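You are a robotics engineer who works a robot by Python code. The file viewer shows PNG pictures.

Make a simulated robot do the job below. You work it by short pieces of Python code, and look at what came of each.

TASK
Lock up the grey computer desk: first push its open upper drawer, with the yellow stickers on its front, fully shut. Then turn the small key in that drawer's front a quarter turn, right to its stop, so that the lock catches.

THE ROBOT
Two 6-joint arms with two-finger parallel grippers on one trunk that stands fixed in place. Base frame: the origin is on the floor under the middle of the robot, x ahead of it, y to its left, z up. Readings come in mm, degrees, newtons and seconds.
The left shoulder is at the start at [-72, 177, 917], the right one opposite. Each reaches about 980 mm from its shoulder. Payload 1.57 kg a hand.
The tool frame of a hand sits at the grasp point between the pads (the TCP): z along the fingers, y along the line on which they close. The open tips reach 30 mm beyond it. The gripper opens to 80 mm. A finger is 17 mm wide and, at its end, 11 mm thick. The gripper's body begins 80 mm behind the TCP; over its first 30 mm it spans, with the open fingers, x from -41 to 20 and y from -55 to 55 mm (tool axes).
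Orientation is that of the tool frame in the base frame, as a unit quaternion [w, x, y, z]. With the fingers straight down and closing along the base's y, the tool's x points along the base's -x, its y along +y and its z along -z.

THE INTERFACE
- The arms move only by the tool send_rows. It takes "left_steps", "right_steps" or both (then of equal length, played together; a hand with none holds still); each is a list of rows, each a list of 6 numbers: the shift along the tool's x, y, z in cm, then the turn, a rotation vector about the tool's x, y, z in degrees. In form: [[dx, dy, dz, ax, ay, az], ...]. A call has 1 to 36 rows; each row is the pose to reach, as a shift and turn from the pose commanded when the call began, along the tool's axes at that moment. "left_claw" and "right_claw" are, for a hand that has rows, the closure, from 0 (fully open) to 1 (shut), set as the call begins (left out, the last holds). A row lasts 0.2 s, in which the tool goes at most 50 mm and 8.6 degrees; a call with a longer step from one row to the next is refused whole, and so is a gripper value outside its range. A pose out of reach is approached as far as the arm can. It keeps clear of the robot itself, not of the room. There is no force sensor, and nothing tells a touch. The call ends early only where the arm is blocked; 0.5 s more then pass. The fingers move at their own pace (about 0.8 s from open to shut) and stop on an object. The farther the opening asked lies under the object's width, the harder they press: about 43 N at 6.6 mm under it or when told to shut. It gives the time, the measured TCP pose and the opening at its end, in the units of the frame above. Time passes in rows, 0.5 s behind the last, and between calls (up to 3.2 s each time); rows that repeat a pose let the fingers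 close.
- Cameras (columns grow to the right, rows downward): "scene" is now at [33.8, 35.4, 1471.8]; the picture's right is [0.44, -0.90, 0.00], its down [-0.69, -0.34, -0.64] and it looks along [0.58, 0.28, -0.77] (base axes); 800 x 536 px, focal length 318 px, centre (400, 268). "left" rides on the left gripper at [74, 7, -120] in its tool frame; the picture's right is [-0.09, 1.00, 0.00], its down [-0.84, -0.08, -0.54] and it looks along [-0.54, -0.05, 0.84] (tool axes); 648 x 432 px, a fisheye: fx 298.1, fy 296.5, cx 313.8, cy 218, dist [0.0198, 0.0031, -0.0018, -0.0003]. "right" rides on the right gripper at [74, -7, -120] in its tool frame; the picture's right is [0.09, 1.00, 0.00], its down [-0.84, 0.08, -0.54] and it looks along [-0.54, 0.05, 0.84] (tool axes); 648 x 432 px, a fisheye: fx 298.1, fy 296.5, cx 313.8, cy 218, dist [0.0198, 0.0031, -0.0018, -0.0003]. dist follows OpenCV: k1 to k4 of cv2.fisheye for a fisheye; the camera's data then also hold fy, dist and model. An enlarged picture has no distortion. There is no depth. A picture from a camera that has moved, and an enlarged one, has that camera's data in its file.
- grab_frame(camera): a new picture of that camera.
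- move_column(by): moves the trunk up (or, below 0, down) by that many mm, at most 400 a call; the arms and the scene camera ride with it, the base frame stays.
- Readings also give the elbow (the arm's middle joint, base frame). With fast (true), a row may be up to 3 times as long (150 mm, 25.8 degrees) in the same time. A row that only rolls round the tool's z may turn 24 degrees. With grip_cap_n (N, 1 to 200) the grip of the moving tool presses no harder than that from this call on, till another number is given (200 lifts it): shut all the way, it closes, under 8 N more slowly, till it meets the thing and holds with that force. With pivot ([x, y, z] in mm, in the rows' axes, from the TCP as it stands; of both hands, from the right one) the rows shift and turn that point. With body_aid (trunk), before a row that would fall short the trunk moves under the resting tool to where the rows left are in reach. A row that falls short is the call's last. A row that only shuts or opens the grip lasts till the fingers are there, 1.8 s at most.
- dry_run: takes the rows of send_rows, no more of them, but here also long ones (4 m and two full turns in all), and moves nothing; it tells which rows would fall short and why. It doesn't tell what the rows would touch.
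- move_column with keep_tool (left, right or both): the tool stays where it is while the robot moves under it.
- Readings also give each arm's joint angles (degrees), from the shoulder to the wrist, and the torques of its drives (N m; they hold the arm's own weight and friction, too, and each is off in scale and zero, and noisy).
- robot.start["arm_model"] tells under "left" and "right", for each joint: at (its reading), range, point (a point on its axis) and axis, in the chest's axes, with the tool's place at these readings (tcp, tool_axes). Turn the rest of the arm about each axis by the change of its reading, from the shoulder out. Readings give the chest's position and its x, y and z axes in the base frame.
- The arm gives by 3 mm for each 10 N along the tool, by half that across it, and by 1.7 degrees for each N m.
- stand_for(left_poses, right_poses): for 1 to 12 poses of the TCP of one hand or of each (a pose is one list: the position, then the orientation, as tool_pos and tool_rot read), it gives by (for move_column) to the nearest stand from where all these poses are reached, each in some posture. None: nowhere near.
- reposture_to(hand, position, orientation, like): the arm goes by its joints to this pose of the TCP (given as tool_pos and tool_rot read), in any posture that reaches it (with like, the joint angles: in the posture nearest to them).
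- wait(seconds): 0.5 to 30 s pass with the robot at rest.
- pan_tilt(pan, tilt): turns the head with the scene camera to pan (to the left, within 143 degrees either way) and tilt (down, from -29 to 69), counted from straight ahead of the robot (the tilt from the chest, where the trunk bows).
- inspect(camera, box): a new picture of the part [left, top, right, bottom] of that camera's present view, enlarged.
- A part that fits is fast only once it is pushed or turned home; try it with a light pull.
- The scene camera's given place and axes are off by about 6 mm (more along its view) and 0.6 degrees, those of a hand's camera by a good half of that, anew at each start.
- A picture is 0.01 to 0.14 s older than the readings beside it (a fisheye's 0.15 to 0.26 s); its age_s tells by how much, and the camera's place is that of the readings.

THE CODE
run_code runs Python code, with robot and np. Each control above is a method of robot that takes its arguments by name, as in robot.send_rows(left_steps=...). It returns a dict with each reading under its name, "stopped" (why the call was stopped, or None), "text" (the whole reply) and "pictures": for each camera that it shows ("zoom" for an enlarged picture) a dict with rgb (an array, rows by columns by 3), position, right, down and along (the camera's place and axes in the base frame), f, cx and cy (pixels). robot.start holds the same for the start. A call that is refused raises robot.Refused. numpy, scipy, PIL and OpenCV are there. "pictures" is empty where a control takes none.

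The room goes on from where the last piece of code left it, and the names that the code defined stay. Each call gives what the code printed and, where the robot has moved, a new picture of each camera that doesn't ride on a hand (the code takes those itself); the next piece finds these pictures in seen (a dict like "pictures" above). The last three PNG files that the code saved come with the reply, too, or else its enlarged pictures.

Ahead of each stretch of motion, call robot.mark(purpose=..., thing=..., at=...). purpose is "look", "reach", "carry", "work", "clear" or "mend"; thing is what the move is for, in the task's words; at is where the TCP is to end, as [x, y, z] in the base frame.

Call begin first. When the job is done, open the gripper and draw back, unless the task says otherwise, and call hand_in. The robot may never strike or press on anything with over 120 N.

Request:
begin()

```text
The code runs in /workdir/runs/start0.
clock: 0.0
left_tool_pos: [253.5, 385.2, 882.0]
left_tool_rot: [0.0, 0.0, 1.0, -0.001]
left_grip_width: 80.1
left_joint angles: [36.0, -7.7, 0.0, 108.0, 6.2, 81.5, -36.5]
left_joint torques: [1.3, -10.2, -0.05, -5.81, -0.01, 0.03, 0.02]
left_elbow: [-46.9, 147.1, 1258.9]
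right_tool_pos: [547.3, 34.4, 889.4]
right_tool_rot: [0.0, 0.0, 1.0, 0.0]
right_grip_width: 80.2
right_joint angles: [-20.2, 34.9, 0.0, 86.4, -3.6, 80.2, 20.5]
right_joint torques: [-1.15, -20.92, -0.54, -10.72, 0.06, 0.17, -0.18]
right_elbow: [160.3, -109.4, 1157.6]
trunk travel left (down, up): [-200.0, 128.0]
chest position: [-101.7, 0.2, 920.6]
chest axes: [[0.9834, 0.0, -0.1815], [0.0, 1.0, 0.0], [0.1815, 0.0, 0.9834]]
head pan, tilt: [26.1, 50.1]
at 0 s; pictures: scene
```

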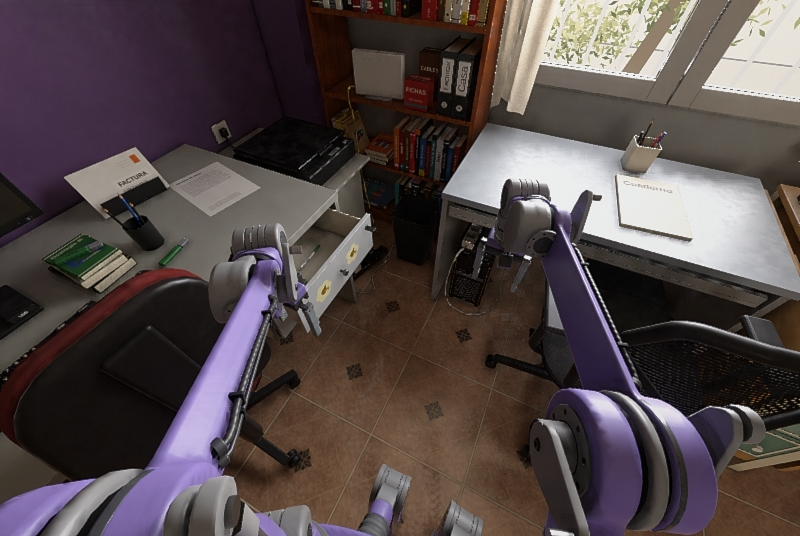

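```python
import json
print({k:(v if k!='pictures' else None) for k,v in robot.start.items() if k!='text'})
S=robot.start['pictures']['scene']
print({k:v for k,v in S.items() if k!='rgb'})
from PIL import Image
z=robot.inspect(camera='scene', box=[270,180,410,340])
print(z['text'])
Z=z['pictures']['zoom']
print({k:v for k,v in Z.items() if k!='rgb'}, Z['rgb'].shape)
Image.fromarray(Z['rgb']).save('z0.png')
L0=robot.grab_frame(camera='left')['pictures']['left']
R0=robot.grab_frame(camera='right')['pictures']['right']
Image.fromarray(L0['rgb']).save('l0.png');Image.fromarray(R0['rgb']).save('r0.png')
print({k:v for k,v in L0.items() if k!='rgb'})
```

```text
{'stopped': None, 'clock': 0.0, 'left_tool_pos': [253.5, 385.2, 882.0], 'left_tool_rot': [0.0, 0.0, 1.0, -0.001], 'left_grip_width': 80.1, 'left_joint angles': [36.0, -7.7, 0.0, 108.0, 6.2, 81.5, -36.5], 'left_joint torques': [1.3, -10.2, -0.05, -5.81, -0.01, 0.03, 0.02], 'left_elbow': [-46.9, 147.1, 1258.9], 'right_tool_pos': [547.3, 34.4, 889.4], 'right_tool_rot': [0.0, 0.0, 1.0, 0.0], 'right_grip_width': 80.2, 'right_joint angles': [-20.2, 34.9, 0.0, 86.4, -3.6, 80.2, 20.5], 'right_joint torques': [-1.15, -20.92, -0.54, -10.72, 0.06, 0.17, -0.18], 'right_elbow': [160.3, -109.4, 1157.6], 'trunk travel left (down, up)': [-200.0, 128.0], 'chest position': [-101.7, 0.2, 920.6], 'chest axes': [[0.9834, 0.0, -0.1815], [0.0, 1.0, 0.0], [0.1815, 0.0, 0.9834]], 'head pan, tilt': [26.1, 50.1], 'pictures': None, 'arm_model': {'left': {'at': [36.01, -7.73, 0.0, 108.01, 6.19, 81.54, -36.47], 'range': [[-129.0, 129.0], [-52.0, 84.0], [0.0, 0.0], [28.0, 167.0], [-164.0, 164.0], [-115.0, 115.0], [-172.0, 172.0]], 'point': [[30.0, 176.6, -161.9], [30.0, 176.6, 0.0], [18.8, 168.4, 102.0], [-7.4, 149.4, 340.1], [236.3, 326.5, 242.1],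 [317.2, 385.3, 242.1], [329.0, 385.4, 178.2]], 'axis': [[0.0, 0.0, 1.0], [0.0, 0.0, 0.0], [0.0, 0.0, 0.0], [0.0, 0.0, 0.0], [-0.8089, -0.588, 0.0], [-0.5845, 0.8042, -0.1078], [-0.1817, -0.0003, 0.9834]], 'slides': [False, False, False, False, False, False, False], 'tcp': [357.2, 385.4, 25.8], 'tool_axes': [[-0.9834, 0.0, -0.1817], [0.0, 1.0, 0.0003], [0.1817, 0.0003, -0.9834]]}, 'right': {'at': [-20.18, 34.86, 0.0, 86.37, -3.64, 80.19, 20.49], 'range': [[-129.0, 129.0], [-52.0, 84.0], [0.0, 0.0], [28.0, 167.0], [-164.0, 164.0], [-115.0, 115.0], [-172.0, 172.0]], 'point': [[30.0, -176.6, -161.9], [30.0, -176.6, 0.0], [85.2, -156.3, 84.5], [214.1, -108.9, 281.6], [510.9, 0.1, 301.7], [604.8, 34.6, 301.7], [616.6, 34.6, 237.8]], 'axis': [[0.0, 0.0, -1.0], [0.0, 0.0, 0.0], [0.0, 0.0, 0.0], [0.0, 0.0, 0.0], [0.9386, 0.3449, 0.0], [-0.3442, 0.9367, -0.0636], [0.1815, 0.0, -0.9834]], 'slides': [False, False, False, False, False, False, False], 'tcp': [644.7, 34.6, 85.3], 'tool_axes': [[-0.9834, 0.0, -0.1815], [0.0, 1.0, 0.0], [0.1815, 0.0, -0.9834]]}}}
{'position': array([  33.8,   35.4, 1471.8]), 'right': array([ 0.4395, -0.8983,  0.    ]), 'down': array([-0.6895, -0.3373, -0.641 ]), 'along': array([ 0.5758,  0.2817, -0.7676]), 'f': 317.7, 'cx': 400.0, 'cy': 268.0, 'age_s': 0.02}
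3.35 times; it has an f, cx and cy of its own
{'position': array([  33.8,   35.4, 1471.8]), 'right': array([ 0.4395, -0.8983,  0.    ]), 'down': array([-0.6895, -0.3373, -0.641 ]), 'along': array([ 0.5758,  0.2817, -0.7676]), 'f': 1064.3, 'cx': 601.0, 'cy': 294.8, 'age_s': 0.02} (536, 800, 3)
{'position': array([ 181.3,  393.3, 1002.5]), 'right': array([ 0.0928,  0.9956, -0.0016]), 'down': array([ 0.8374, -0.0772,  0.5412]), 'along': array([ 0.5387, -0.0515, -0.8409]), 'f': 298.1, 'cx': 313.8, 'cy': 218.0, 'fy': 296.5, 'dist': array([ 0.0198,  0.0031, -0.0018, -0.0003]), 'model': 'fisheye', 'age_s': 0.23}
at 0 s; pictures: z0.png, l0.png, r0.png
```

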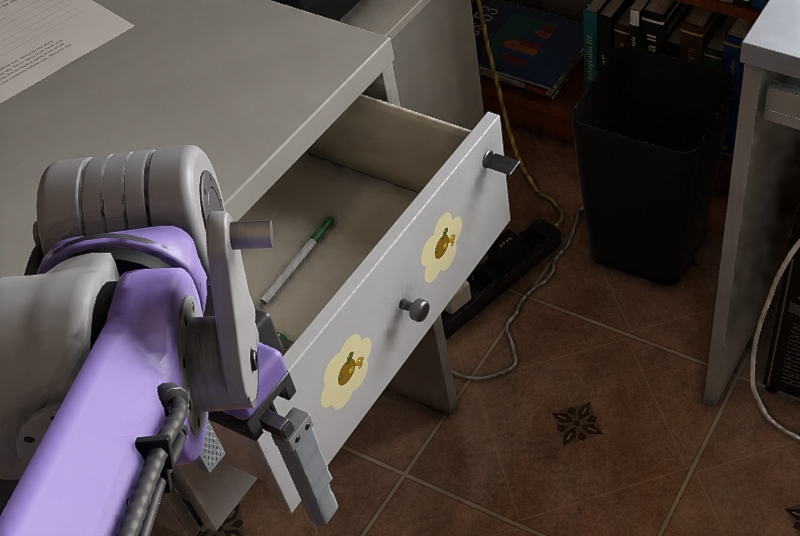

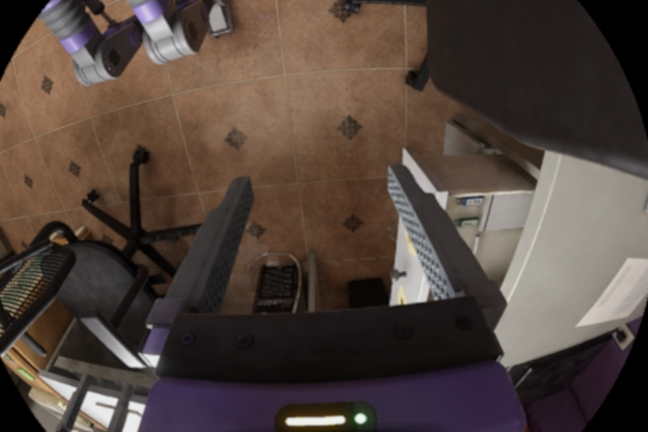

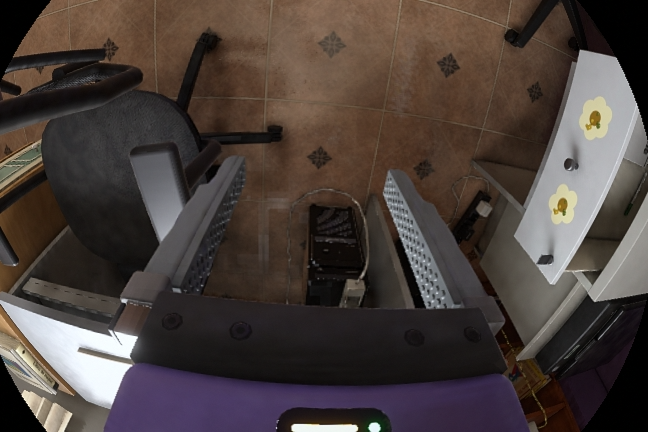

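```python
def insp(cam, box, fn):
    z=robot.inspect(camera=cam, box=box)
    Z=z['pictures']['zoom']
    print(z['text'], {k:(np.round(v,4).tolist() if hasattr(v,'shape') else v) for k,v in Z.items() if k!='rgb'}, Z['rgb'].shape)
    Image.fromarray(Z['rgb']).save(fn)
    return Z
Zr=insp('right',[490,30,648,310],'zr.png')
Zl=insp('left',[370,110,570,330],'zl.png')
Zk=insp('scene',[345,200,395,250],'zk.png')
```

```text
0.51 times; it has an f, cx and cy of its own {'position': [473.3, 29.3, 1008.8], 'right': [-0.0933, 0.9956, -0.0001], 'down': [0.8369, 0.0784, 0.5416], 'along': [0.5393, 0.0504, -0.8406], 'f': 151.1, 'cx': 323.8, 'cy': 323.8, 'age_s': 0.239} (648, 648, 3)
2.09 times; it has an f, cx and cy of its own {'position': [181.3, 393.3, 1002.5], 'right': [0.0928, 0.9956, -0.0016], 'down': [0.8374, -0.0772, 0.5412], 'along': [0.5387, -0.0515, -0.8409], 'f': 623.0, 'cx': -111.9, 'cy': 317.2, 'age_s': 0.23} (648, 648, 3)
10.72 times; it has an f, cx and cy of its own {'position': [33.8, 35.4, 1471.8], 'right': [0.4395, -0.8983, 0.0], 'down': [-0.6895, -0.3373, -0.641], 'along': [0.5758, 0.2817, -0.7676], 'f': 3405.7, 'cx': 721.6, 'cy': 729.0, 'age_s': 0.02} (536, 800, 3)
at 0 s; pictures: zr.png, zl.png, zk.png
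```

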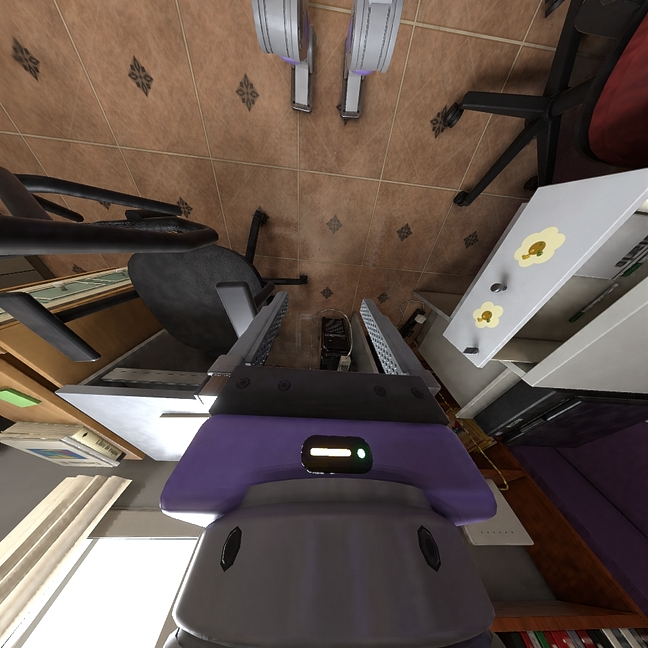

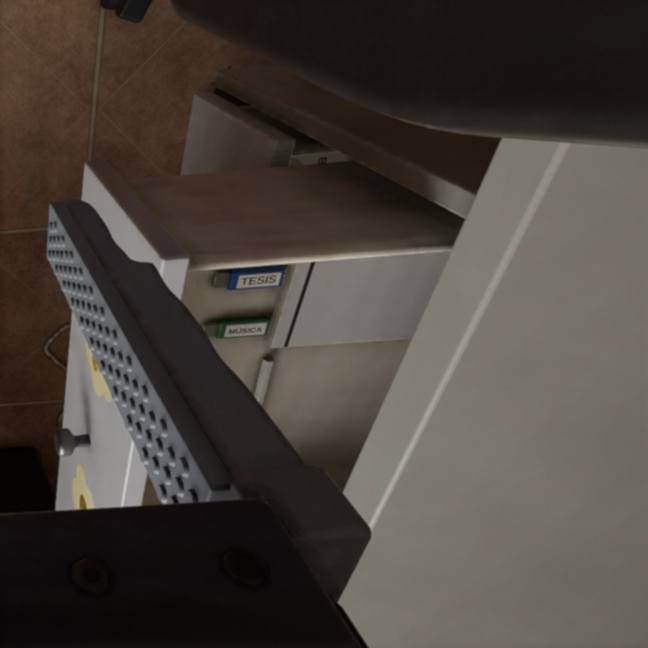

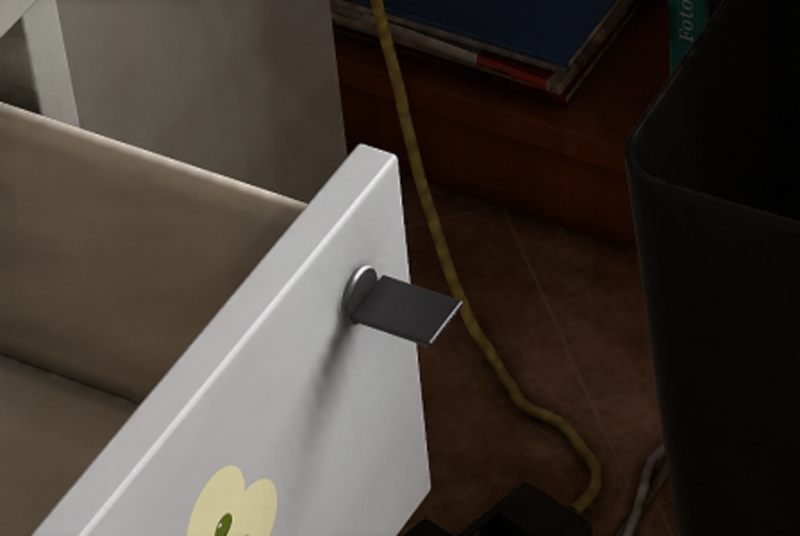

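```python
Zr=insp('right',[505,220,595,300],'zr.png')
Zr2=insp('right',[535,130,605,200],'zr2.png')
Zs=insp('scene',[290,200,390,340],'zs.png')
```

```text
3.37 times; it has an f, cx and cy of its own {'position': [473.3, 29.3, 1008.8], 'right': [-0.0933, 0.9956, -0.0001], 'down': [0.8369, 0.0784, 0.5416], 'along': [0.5393, 0.0504, -0.8406], 'f': 1005.1, 'cx': -742.5, 'cy': 116.1, 'age_s': 0.239} (648, 648, 3)
3.70 times; it has an f, cx and cy of its own {'position': [473.3, 29.3, 1008.8], 'right': [-0.0933, 0.9956, -0.0001], 'down': [0.8369, 0.0784, 0.5416], 'along': [0.5393, 0.0504, -0.8406], 'f': 1103.0, 'cx': -996.1, 'cy': 614.4, 'age_s': 0.239} (648, 648, 3)
3.83 times; it has an f, cx and cy of its own {'position': [33.8, 35.4, 1471.8], 'right': [0.4395, -0.8983, 0.0], 'down': [-0.6895, -0.3373, -0.641], 'along': [0.5758, 0.2817, -0.7676], 'f': 1216.3, 'cx': 629.7, 'cy': 260.3, 'age_s': 0.02} (536, 800, 3)
at 0 s; pictures: zr.png, zr2.png, zs.png
```

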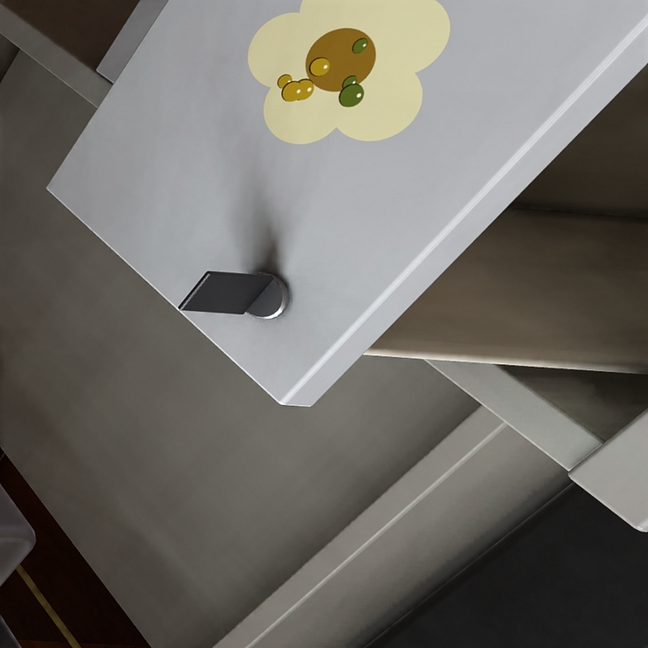

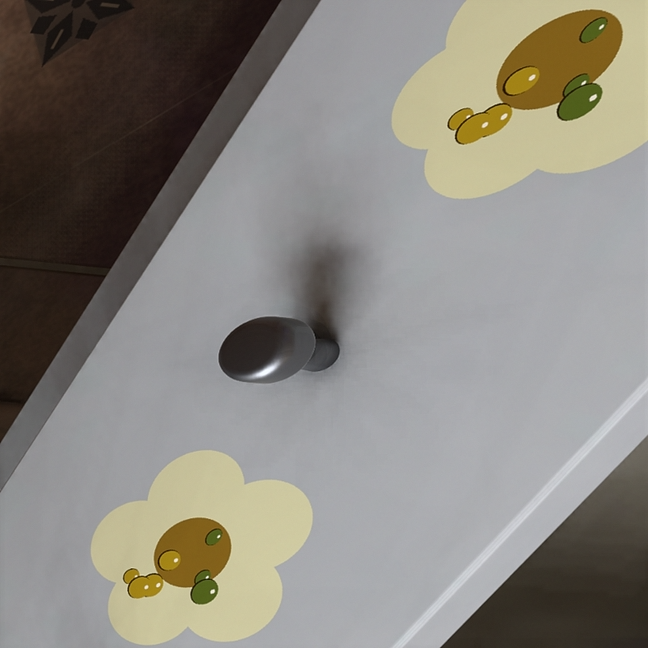

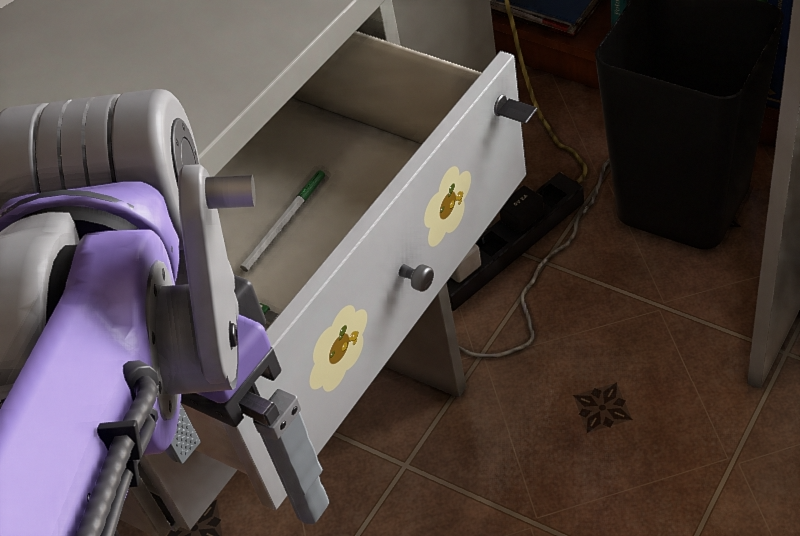

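```python
import cv2
def ray(P,u,v):
    if P.get('model')=='fisheye':
        K=np.array([[P['f'],0,P['cx']],[0,P['fy'],P['cy']],[0,0,1]])
        x,y=cv2.fisheye.undistortPoints(np.array([[[u,v]]],float),K,np.array(P['dist'],float))[0,0]
    else:
        x=(u-P['cx'])/P['f'];y=(v-P['cy'])/P.get('fy',P['f'])
    d=np.array(P['right'])*x+np.array(P['down'])*y+np.array(P['along'])
    return np.array(P['position'],float),d/np.linalg.norm(d)
def tri(*obs):
    A=np.zeros((3,3));b=np.zeros(3);rs=[]
    for P,u,v in obs:
        o,d=ray(P,u,v);M=np.eye(3)-np.outer(d,d);A+=M;b+=M@o;rs.append((o,M))
    X=np.linalg.solve(A,b)
    return X,[float(np.linalg.norm(M@(X-o))) for o,M in rs]
def proj(P,X):
    d=np.array(X,float)-np.array(P['position'])
    x,y,z=d@np.array(P['right']),d@np.array(P['down']),d@np.array(P['along'])
    if P.get('model')=='fisheye':
        r=np.hypot(x,y);th=np.arctan2(r,z);k=P['dist']
        td=th*(1+k[0]*th**2+k[1]*th**4+k[2]*th**6+k[3]*th**8)
        return np.array([P['f']*td*x/r+P['cx'],P['fy']*td*y/r+P['cy']])
    return np.array([P['f']*x/z+P['cx'],P['f']*y/z+P['cy']])
def onplane(P,u,v,p0,n):
    o,d=ray(P,u,v);n=np.array(n,float);return o+d*((np.array(p0)-o)@n)/(d@n)
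np.set_printoptions(precision=1,suppress=True)
pts={
'front top far':[(Zk,396,156),(Zr,283,404)],
'front top far back':[(Zk,361,144),(Zr,310,406)],
'front bot far':[(Zk,431,488),(Zr,47,188)],
'key tip far':[(Zk,462,301),(Zr,180,308)],
'key tip near':[(Zk,431,343),(Zr,208,272)],
'key base near':[(Zk,353,319),(Zr,272,276)],
'key base far':[(Zk,385,276),(Zr,245,313)],
'knob':[(Zs,424,278),(Zr2,261,350)],
'sticker far':[(Zs,448,206),(Zr2,192,552)],
'sticker near':[(Zs,340,349),(Zr2,559,60)],
'desk corner':[(Z,390,38),(Zr,643,529)],
'desk corner bot':[(Z,393,59),(Zr,570,473)],
'front top near':[(Zl,189,259),(R0,629,57)],
'front bot near':[(Zl,85,165),(R0,579,51)],
}
for k,o in pts.items():
    print(k,*tri(*o))
```

```text
front top far [793.2 533.4 694.4] [4.459169097490595, 4.4591690974905065]
front top far back [794.  547.9 693.7] [4.4752579242254, 4.4752579242252795]
front bot far [789.  528.2 535.5] [4.671061541091469, 4.671061541091432]
key tip far [769.2 496.3 661. ] [5.052317396010342, 5.05231739601045]
key tip near [746.1 495.3 661.4] [4.927822328324302, 4.927822328324115]
key base near [744.8 525.1 661.9] [4.529217158512444, 4.5292171585123935]
key base far [767.  525.2 663.3] [4.658167891516427, 4.658167891516803]
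knob [570.1 503.9 617.6] [3.825739877907515, 3.8257398779072074]
sticker far [649.8 527.2 624.2] [3.7542053829614352, 3.7542053829615063]
sticker near [470.5 524.9 621.6] [2.7597825200887405, 2.7597825200887316]
desk corner [816.8 685.2 733.1] [4.457826324942136, 4.457826324942057]
desk corner bot [817.7 687.2 702.4] [4.532186374275036, 4.53218637427522]
front top near [353.2 540.2 667.5] [19.69418895770487, 19.69418895770478]
front bot near [353.7 527.  534.8] [2.5559731608260874, 2.555973160825988]
at 0 s; pictures: none, as the robot has not moved
```

```python
from scipy.spatial.transform import Rotation as Rot
def q_of(R):
    x,y,z,w=Rot.from_matrix(R).as_quat();return [float(w),float(x),float(y),float(z)]
def R_of(q):
    return Rot.from_quat([q[1],q[2],q[3],q[0]]).as_matrix()
Rk=np.array([[-1,0,0],[0,0,1],[0,1,0]],float).T  # columns: x,y,z
def Rx(a):return Rot.from_euler('x',a,degrees=True).as_matrix()
def Ry(a):return Rot.from_euler('y',a,degrees=True).as_matrix()
def Rz(a):return Rot.from_euler('z',a,degrees=True).as_matrix()
print(Rk,np.linalg.det(Rk))
key=[757,655,662]
for yaw in (0,10,20,30,40):
    R0_=Rz(-yaw)@Rk
    for name,angs in (('cw',(0,45,90)),('ccw',(0,-45,-90))):
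        ps=[list(key)+q_of(Ry(a)@R0_) for a in angs]
        try:
            r=robot.stand_for(left_poses=ps);print(yaw,name,r['text'])
        except robot.Refused as e: print(yaw,name,'ref',e)
```

```text
[[-1.  0.  0.]
 [ 0.  0.  1.]
 [ 0.  1.  0.]] 1.0
0 cw by: None
0 ccw by: None
10 cw by: None
10 ccw by: None
20 cw by: None
20 ccw by: None
30 cw by: None
30 ccw by: None
40 cw by: None
40 ccw by: None
at 0 s; pictures: scene
```

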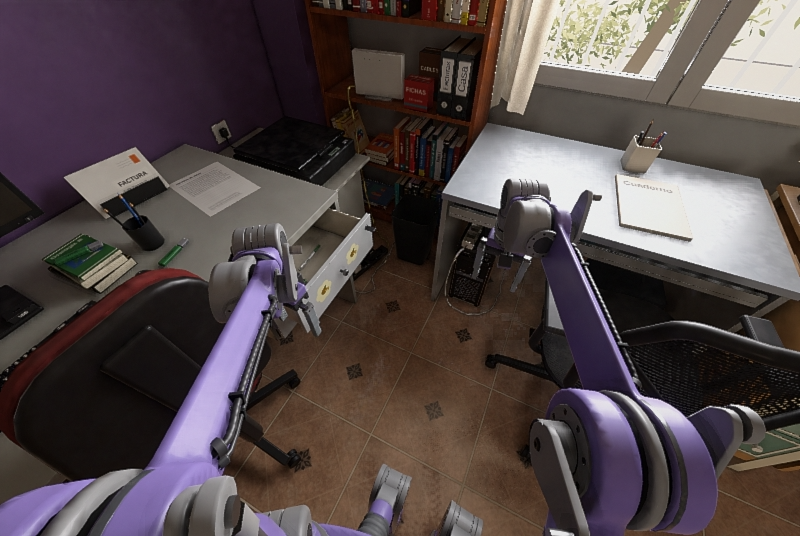

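```python
def sf(ps,hand='left'):
    try:
        r=robot.stand_for(**{hand+'_poses':ps});return r['text']
    except robot.Refused as e: return 'ref '+str(e)
for yaw in (0,15,30,45,60,75):
    out=[]
    for pitch in (-20,0,20,40):
        R_=Rz(-yaw)@Rx(-pitch)@Rk
        out.append(sf([list(key)+q_of(R_)]))
    print(yaw,out)
for x in (550,600,650,700,725):
    print(x,[sf([[x,y,662]+q_of(Rk)]) for y in (500,600,655)])
```

```text
0 ['by: None', 'by: None', 'by: None', 'by: None']
15 ['by: None', 'by: None', 'by: None', 'by: None']
30 ['by: None', 'by: None', 'by: None', 'by: None']
45 ['by: None', 'by: None', 'by: None', 'by: None']
60 ['by: None', 'by: None', 'by: None', 'by: None']
75 ['by: None', 'by: None', 'by: None', 'by: None']
550 ['by: -200.0', 'by: -200.0', 'by: -200.0']
600 ['by: -200.0', 'by: -200.0', 'by: -200.0']
650 ['by: -200.0', 'by: None', 'by: None']
700 ['by: None', 'by: None', 'by: None']
725 ['by: None', 'by: None', 'by: None']
at 0 s; pictures: scene
```

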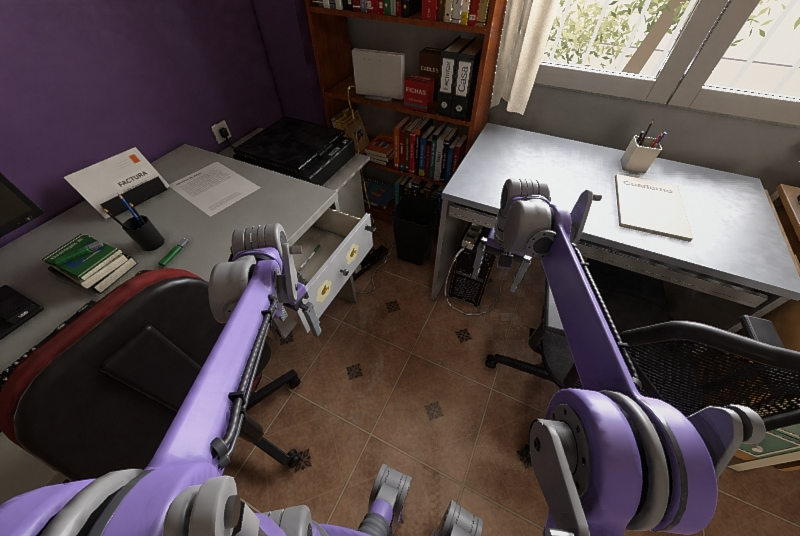

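```python
import time
def reach(p,R_,hand='left'):
    r=robot.stand_for(**{hand+'_poses':[list(map(float,p))+q_of(R_)]})
    return r.get('by')
t=time.time()
print(robot.stand_for(left_poses=[[600,600,662]+q_of(Rk)]).keys(), time.time()-t)
def edge(p0,d,R_,lo=0,hi=400,n=7):
    p0=np.array(p0,float);d=np.array(d,float)
    b=reach(p0+d*lo,R_)
    if b is None: return None,None
    for i in range(n):
        m=(lo+hi)/2;r=reach(p0+d*m,R_)
        if r is None: hi=m
        else: lo=m;b=r
    return p0+d*lo,b
res=[]
for yaw,pitch in ((0,0),(20,0),(40,0),(50,0),(60,0),(75,0),(60,15),(60,-15),(60,30),(40,20)):
    R_=Rz(-yaw)@Rx(-pitch)@Rk
    p,b=edge([560,655,662],[1,0,0],R_,0,256)
    print(yaw,pitch,p,b,time.time()-t);res.append((p,R_,b))
```

```text
dict_keys(['stopped', 'text', 'by', 'pictures']) 0.14303255081176758
0 0 [614. 655. 662.] -200.0 1.3339743614196777
20 0 [684. 655. 662.] -200.0 2.9510347843170166
40 0 [734. 655. 662.] -200.0 4.221417665481567
50 0 [746. 655. 662.] -200.0 5.680681467056274
60 0 [752. 655. 662.] -200.0 6.951396942138672
75 0 [738. 655. 662.] -200.0 8.36424994468689
60 15 [744. 655. 662.] -200.0 9.602622032165527
60 -15 [734. 655. 662.] -200.0 10.92777156829834
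60 30 [716. 655. 662.] -200.0 12.296587944030762
40 20 [722. 655. 662.] -200.0 13.629150867462158
at 0 s; pictures: scene
```

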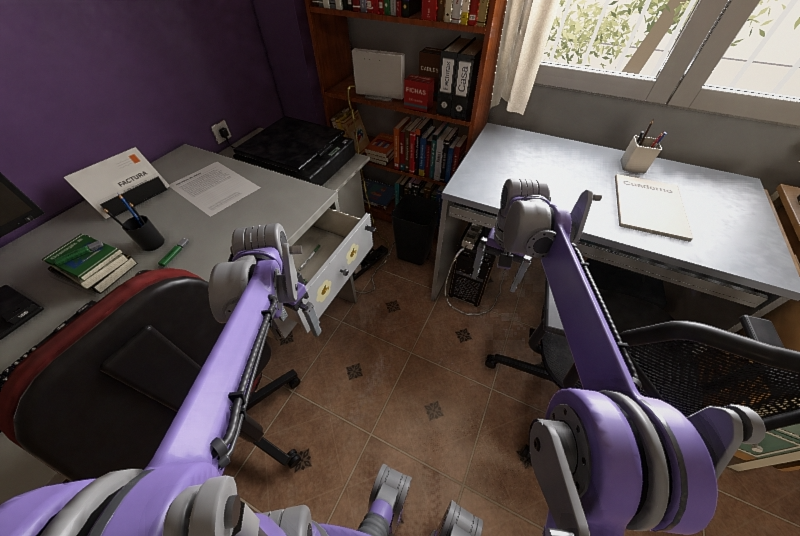

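```python
state={'p':np.array(robot.start['left_tool_pos']),'R':R_of(robot.start['left_tool_rot'])}
def row(p,R_,p0=None,R0_=None):
    p0=state['p'] if p0 is None else p0; R0_=state['R'] if R0_ is None else R0_
    d=R0_.T@(np.array(p,float)-p0)/10
    rv=Rot.from_matrix(R0_.T@R_).as_rotvec(degrees=True)
    return [float(x) for x in list(d)+list(rv)]
for p,yaw in (([757,655,662],0),([757,655,662],30),([757,655,662],55),([570,660,640],0),([650,655,662],0),([700,655,662],0)):
    r=robot.dry_run(left_steps=[row(p,Rz(-yaw)@Rk)])
    print(p,yaw,r['text'])
print(robot.start['text'])
```

```text
[757, 655, 662] 0 left hand would fall short: row 1 (row 1: joint 2 at its end (1 is at the shoulder); short by 140.0 mm and 21.0 degrees; no clear posture reaches the last pose from here; with body_aid the robot looks for a place from which the rows are in reach)
[757, 655, 662] 30 left hand would fall short: row 1 (row 1: joint 2 at its end (1 is at the shoulder); short by 70.0 mm and 10.0 degrees; no clear posture reaches the last pose from here; with body_aid the robot looks for a place from which the rows are in reach)
[757, 655, 662] 55 left hand would fall short: row 1 (row 1: joint 2 at its end (1 is at the shoulder); short by 44.0 mm and 7.0 degrees; the last pose is in reach with the trunk moved by -100.0 mm; with body_aid the robot looks for a place from which the rows are in reach)
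[570, 660, 640] 0 left hand would fall short: row 1 (row 1: joint 2 at its end (1 is at the shoulder); short by 23.0 mm and 4.0 degrees; the last pose is in reach with the trunk moved by -150.0 mm; with body_aid the robot looks for a place from which the rows are in reach)
[650, 655, 662] 0 left hand would fall short: row 1 (row 1: joint 2 at its end (1 is at the shoulder); short by 58.0 mm and 10.0 degrees; the last pose is in reach with the trunk moved by -200.0 mm; with body_aid the robot looks for a place from which the rows are in reach)
[700, 655, 662] 0 left hand would fall short: row 1 (row 1: joint 2 at its end (1 is at the shoulder); short by 94.0 mm and 15.0 degrees; no clear posture reaches the last pose from here; with body_aid the robot looks for a place from which the rows are in reach)
clock: 0.0
left_tool_pos: [253.5, 385.2, 882.0]
left_tool_rot: [0.0, 0.0, 1.0, -0.001]
left_grip_width: 80.1
left_joint angles: [36.0, -7.7, 0.0, 108.0, 6.2, 81.5, -36.5]
left_joint torques: [1.3, -10.2, -0.05, -5.81, -0.01, 0.03, 0.02]
left_elbow: [-46.9, 147.1, 1258.9]
right_tool_pos: [547.3, 34.4, 889.4]
right_tool_rot: [0.0, 0.0, 1.0, 0.0]
right_grip_width: 80.2
right_joint angles: [-20.2, 34.9, 0.0, 86.4, -3.6, 80.2, 20.5]
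right_joint torques: [-1.15, -20.92, -0.54, -10.72, 0.06, 0.17, -0.18]
right_elbow: [160.3, -109.4, 1157.6]
trunk travel left (down, up): [-200.0, 128.0]
chest position: [-101.7, 0.2, 920.6]
chest axes: [[0.9834, 0.0, -0.1815], [0.0, 1.0, 0.0], [0.1815, 0.0, 0.9834]]
head pan, tilt: [26.1, 50.1]
at 0 s; pictures: scene
```

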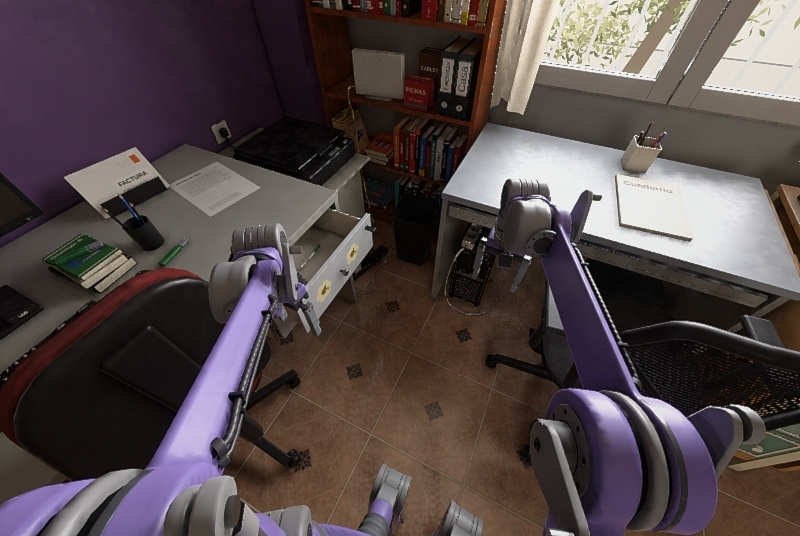

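```python
def ok_any(p,R_):
    r=robot.dry_run(left_steps=[row(p,R_)])
    t=r['text']
    return ('no clear posture' not in t), t
for yaw in (0,15,30,40,50,60):
    lo,hi=600,856
    for i in range(7):
        m=(lo+hi)/2
        o,t=ok_any([m,655,662],Rz(-yaw)@Rk)
        if o: lo=m;tt=t
        else: hi=m
    print(yaw,lo,tt[60:260])
print(r.keys())
```

```text
0 654.0  (1 is at the shoulder); short by 60.0 mm and 10.0 degrees; the last pose is in reach with the trunk moved by -200.0 mm; with body_aid the robot looks for a place from which the rows are in reach)
15 708.0  (1 is at the shoulder); short by 65.0 mm and 11.0 degrees; the last pose is in reach with the trunk moved by -200.0 mm; with body_aid the robot looks for a place from which the rows are in reach)
30 754.0  (1 is at the shoulder); short by 68.0 mm and 10.0 degrees; the last pose is in reach with the trunk moved by -200.0 mm; with body_aid the robot looks for a place from which the rows are in reach)
40 776.0  (1 is at the shoulder); short by 69.0 mm and 10.0 degrees; the last pose is in reach with the trunk moved by -200.0 mm; with body_aid the robot looks for a place from which the rows are in reach)
50 790.0  (1 is at the shoulder); short by 68.0 mm and 11.0 degrees; the last pose is in reach with the trunk moved by -200.0 mm; with body_aid the robot looks for a place from which the rows are in reach)
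60 796.0  (1 is at the shoulder); short by 67.0 mm and 11.0 degrees; the last pose is in reach with the trunk moved by -200.0 mm; with body_aid the robot looks for a place from which the rows are in reach)
dict_keys(['stopped', 'text', 'left hand would fall short', 'pictures'])
at 0 s; pictures: scene
```

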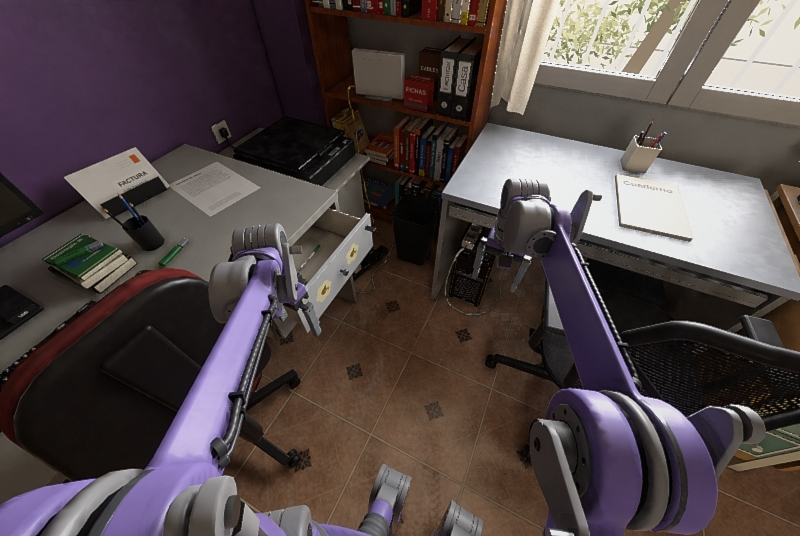

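```python
def projN(P,X):
    d=X-np.array(P['position'])
    x,y,z=d@np.array(P['right']),d@np.array(P['down']),d@np.array(P['along'])
    if P.get('model')=='fisheye':
        r=np.hypot(x,y)+1e-9;th=np.arctan2(r,z);k=P['dist']
        td=th*(1+k[0]*th**2+k[1]*th**4+k[2]*th**6+k[3]*th**8)
        return P['f']*td*x/r+P['cx'],P['fy']*td*y/r+P['cy']
    return P['f']*x/z+P['cx'],P['f']*y/z+P['cy']
def floor(P,z=0,x0=0,x1=1300,y0=-300,y1=900,s=2):
    xs=np.arange(x1,x0,-s);ys=np.arange(y1,y0,-s)
    X=np.stack(list(np.meshgrid(xs,ys,indexing='ij'))+[np.full((len(xs),len(ys)),z)],-1).astype(float)
    u,v=projN(P,X)
    return cv2.remap(P['rgb'],u.astype('f4'),v.astype('f4'),cv2.INTER_CUBIC)
fs=[floor(P) for P in (S,L0,R0)]
im=np.hstack(fs)
im=(255*(im/255.)**0.7).astype('u1')
Image.fromarray(im).save('floor.png')
```

```text
at 0 s; pictures: floor.png
```

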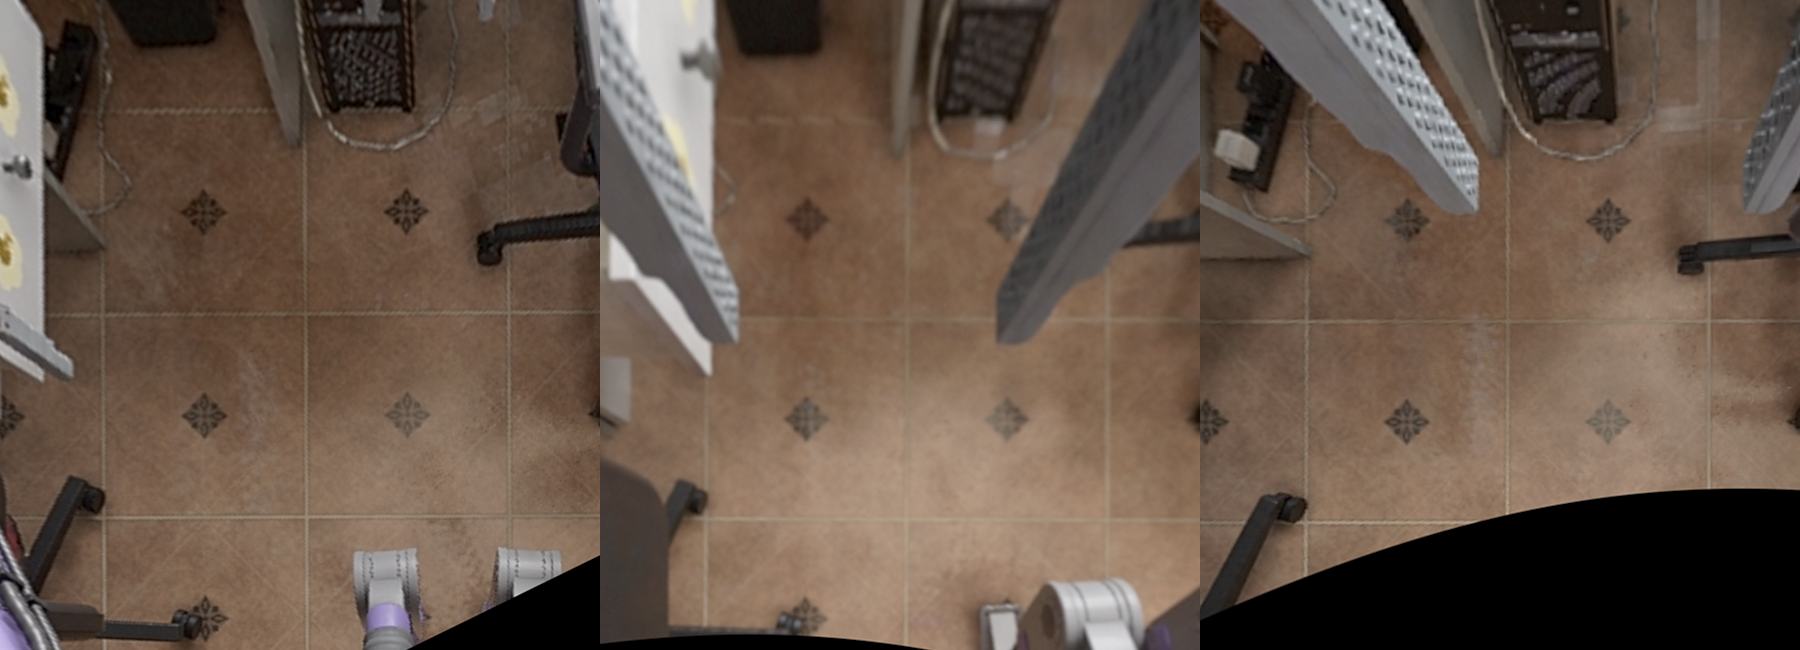

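```python
Wl=insp('left',[0,0,648,432],'wl.png')
Wr=insp('right',[0,0,648,432],'wr.png')
Zc=insp('scene',[0,230,330,500],'zc.png')
```

```text
0.51 times; it has an f, cx and cy of its own {'position': [181.3, 393.3, 1002.5], 'right': [0.0928, 0.9956, -0.0016], 'down': [0.8374, -0.0772, 0.5412], 'along': [0.5387, -0.0515, -0.8409], 'f': 151.1, 'cx': 323.8, 'cy': 323.8, 'age_s': 0.23} (648, 648, 3)
0.51 times; it has an f, cx and cy of its own {'position': [473.3, 29.3, 1008.8], 'right': [-0.0933, 0.9956, -0.0001], 'down': [0.8369, 0.0784, 0.5416], 'along': [0.5393, 0.0504, -0.8406], 'f': 151.1, 'cx': 323.8, 'cy': 323.8, 'age_s': 0.239} (648, 648, 3)
1.99 times; it has an f, cx and cy of its own {'position': [33.8, 35.4, 1471.8], 'right': [0.4395, -0.8983, 0.0], 'down': [-0.6895, -0.3373, -0.641], 'along': [0.5758, 0.2817, -0.7676], 'f': 630.7, 'cx': 794.1, 'cy': 75.4, 'age_s': 0.02} (536, 800, 3)
at 0 s; pictures: wl.png, wr.png, zc.png
```

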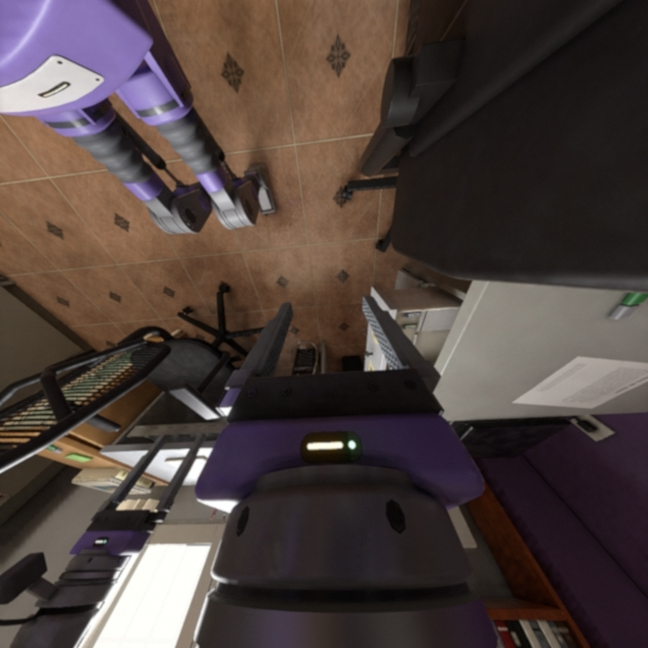

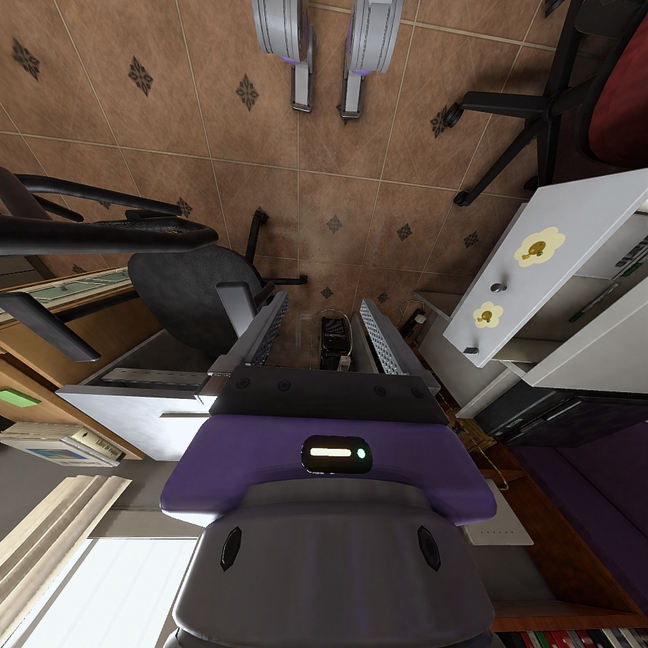

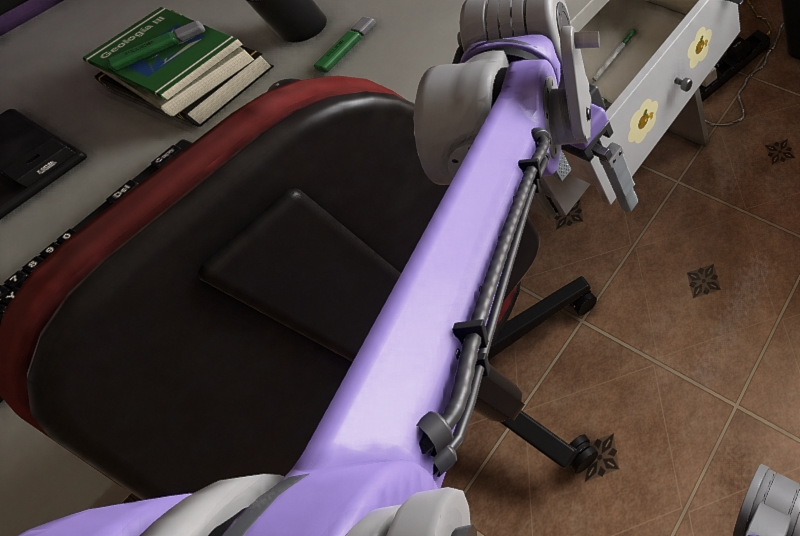

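```python
print('spine',tri((Wl,360,170),(Zc,523,405)),tri((Wl,375,176),(Zc,505,420)))
print('back lower corner',tri((Wl,394,245),(Zc,538,245)))
print('wheel',tri((Wl,381,246),(Zc,586,303),(Wr,461,199)))
# outline of the backrest on candidate planes
for y in (450,480,510,540):
    print(y,[onplane(Wl,u,v,[0,y,0],[0,1,0]).round() .tolist() for u,v in ((392,235),(410,262),(450,278),(500,282),(570,286),(647,291))])
    print('   ',[onplane(Zc,u,v,[0,y,0],[0,1,0]).round().tolist() for u,v in ((538,245),(525,205),(412,100),(350,92),(250,140),(40,330),(28,400))])
print('right chair', tri((Wr,218,236),(S,632,345)), tri((Wl,168,345),(Wr,218,236)), tri((Wl,155,328),(S,700,322)))
print('armrest',tri((Wr,218,284),(Wl,178,381)))
```

```text
spine (array([ 59.2, 504.6, 419.3]), [0.04222280422003761, 0.04222280421998671]) (array([ 34.4, 604.7, 213.6]), [4.767470552900081, 4.767470552900053])
back lower corner (array([236. , 564.5, 576.6]), [0.37318209979602207, 0.3731820997959931])
wheel (array([298.2, 699.9,  37. ]), [9.608225365418026, 8.516595346101802, 3.389549804493113])
450 [[193.0, 450.0, 854.0], [207.0, 450.0, 893.0], [207.0, 450.0, 931.0], [202.0, 450.0, 953.0], [198.0, 450.0, 968.0], [196.0, 450.0, 976.0]]
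    [[192.0, 450.0, 771.0], [205.0, 450.0, 846.0], [178.0, 450.0, 1067.0], [147.0, 450.0, 1113.0], [85.0, 450.0, 1134.0], [-44.0, 450.0, 1123.0], [-74.0, 450.0, 1092.0]]
480 [[199.0, 480.0, 776.0], [221.0, 480.0, 834.0], [220.0, 480.0, 894.0], [213.0, 480.0, 926.0], [207.0, 480.0, 949.0], [204.0, 480.0, 963.0]]
    [[203.0, 480.0, 720.0], [218.0, 480.0, 801.0], [188.0, 480.0, 1038.0], [156.0, 480.0, 1087.0], [89.0, 480.0, 1109.0], [-49.0, 480.0, 1098.0], [-82.0, 480.0, 1065.0]]
510 [[205.0, 510.0, 697.0], [234.0, 510.0, 776.0], [234.0, 510.0, 856.0], [224.0, 510.0, 900.0], [217.0, 510.0, 931.0], [212.0, 510.0, 949.0]]
    [[215.0, 510.0, 669.0], [230.0, 510.0, 755.0], [199.0, 510.0, 1009.0], [164.0, 510.0, 1061.0], [92.0, 510.0, 1085.0], [-55.0, 510.0, 1072.0], [-90.0, 510.0, 1037.0]]
540 [[211.0, 540.0, 619.0], [248.0, 540.0, 718.0], [247.0, 540.0, 819.0], [235.0, 540.0, 874.0], [226.0, 540.0, 912.0], [220.0, 540.0, 935.0]]
    [[226.0, 540.0, 618.0], [243.0, 540.0, 710.0], [209.0, 540.0, 980.0], [172.0, 540.0, 1035.0], [96.0, 540.0, 1060.0], [-61.0, 540.0, 1047.0], [-98.0, 540.0, 1010.0]]
right chair (array([ 510.1, -194.1,  808.3]), [89.30330034766632, 89.30330034766628]) (array([ 517.1, -249.8,  548.6]), [4.4907655163726385, 4.490765516372549]) (array([ 553.3, -345.1,  685.1]), [202.21471110834668, 202.2147111083466])
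armrest (array([ 625.6, -222. ,  631.3]), [6.8088370259067394, 6.808837025906764])
at 0 s; pictures: none, as the robot has not moved
```

```python
robot.mark(purpose='reach',thing='open upper drawer of the grey desk',at=[253,385,682])
r=robot.move_column(by=-200)
print(r['text'])
def upd(r):
    state['p']=np.array(r['left_tool_pos'],float);state['R']=R_of(r['left_tool_rot']);state['r']=r
upd(r)
```

```text
clock: 2.9
left_tool_pos: [255.2, 385.5, 683.0]
left_tool_rot: [0.0, 0.0, 1.0, -0.001]
left_grip_width: 80.1
left_joint angles: [39.2, -12.6, 0.0, 104.9, 9.0, 79.2, -40.0]
left_joint torques: [0.92, -9.72, -0.02, -5.65, -0.08, -0.03, 0.08]
left_elbow: [-30.8, 131.4, 1058.8]
right_tool_pos: [547.7, 35.5, 690.1]
right_tool_rot: [0.0, 0.0, 1.0, 0.0]
right_grip_width: 80.2
right_joint angles: [-21.4, 28.6, 0.0, 84.8, -5.2, 77.0, 22.0]
right_joint torques: [-1.69, -19.71, -0.24, -10.32, 0.0, 0.18, -0.06]
right_elbow: [162.9, -117.6, 976.3]
trunk travel left (down, up): [0.0, 328.0]
chest position: [-84.8, 0.8, 727.5]
chest axes: [[0.9702, 0.0, -0.2424], [0.0, 1.0, 0.0], [0.2424, 0.0, 0.9702]]
head pan, tilt: [26.1, 50.1]
at 3 s; pictures: scene
```

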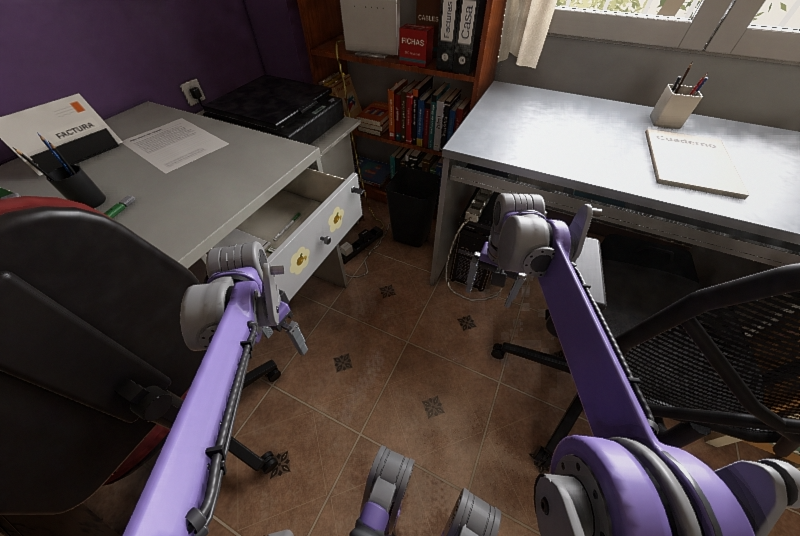

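```python
S1=seen['scene']
R1=robot.grab_frame(camera='right')['pictures']['right']
L1=robot.grab_frame(camera='left')['pictures']['left']
Image.fromarray(np.vstack([R1['rgb'],L1['rgb']])).save('h1.png')
Zs1=insp('scene',[255,140,395,290],'zs1.png')
Zk1=insp('scene',[295,140,385,210],'zk1.png')
for yaw in (15,20,25,30,35,40):
    out=[]
    for roll in (0,90,-90):
        lo,hi=640,832
        for i in range(7):
            m=(lo+hi)/2
            t=robot.dry_run(left_steps=[row([m,648,660],Rz(-yaw)@Rk@Rz(roll))])['text']
            if 'fall short' not in t: lo=m
            else: hi=m;tt=t
        out.append(lo)
    print(yaw,out,tt[:200])
```

```text
3.57 times; it has an f, cx and cy of its own {'position': [81.9, 35.5, 1271.2], 'right': [0.4394, -0.8983, 0.0], 'down': [-0.6896, -0.3373, -0.6409], 'along': [0.5757, 0.2816, -0.7676], 'f': 1135.2, 'cx': 668.0, 'cy': 457.4, 'age_s': 0.036} (536, 800, 3)
7.66 times; it has an f, cx and cy of its own {'position': [81.9, 35.5, 1271.2], 'right': [0.4394, -0.8983, 0.0], 'down': [-0.6896, -0.3373, -0.6409], 'along': [0.5757, 0.2816, -0.7676], 'f': 2432.7, 'cx': 859.4, 'cy': 980.1, 'age_s': 0.036} (536, 800, 3)
15 [715.0, 713.5, 718.0] left hand would fall short: row 1 (row 1: the arm is stretched; short by 4.0 mm and 1.0 degrees; no clear posture reaches the last pose from here; it does with the tool turned by [0.0, 0.0, -30.0] deg
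20 [731.5, 728.5, 731.5] left hand would fall short: row 1 (row 1: the arm is stretched; short by 3.0 mm and 1.0 degrees; no clear posture reaches the last pose from here; it does with the tool turned by [0.0, 0.0, -30.0] deg
25 [746.5, 745.0, 745.0] left hand would fall short: row 1 (row 1: the arm is stretched; short by 3.0 mm and 1.0 degrees; no clear posture reaches the last pose from here; with body_aid the robot looks for a place from which 
30 [760.0, 757.0, 760.0] left hand would fall short: row 1 (row 1: the arm is stretched; short by 3.0 mm and 1.0 degrees; no clear posture reaches the last pose from here; with body_aid the robot looks for a place from which 
35 [772.0, 770.5, 772.0] left hand would fall short: row 1 (row 1: the arm is stretched; short by 3.0 mm and 1.0 degrees; no clear posture reaches the last pose from here; with body_aid the robot looks for a place from which 
40 [782.5, 779.5, 782.5] left hand would fall short: row 1 (row 1: the arm is stretched; short by 3.0 mm and 1.0 degrees; no clear posture reaches the last pose from here; with body_aid the robot looks for a place from which
at 3 s; pictures: scene, h1.png, zs1.png, zk1.png
```

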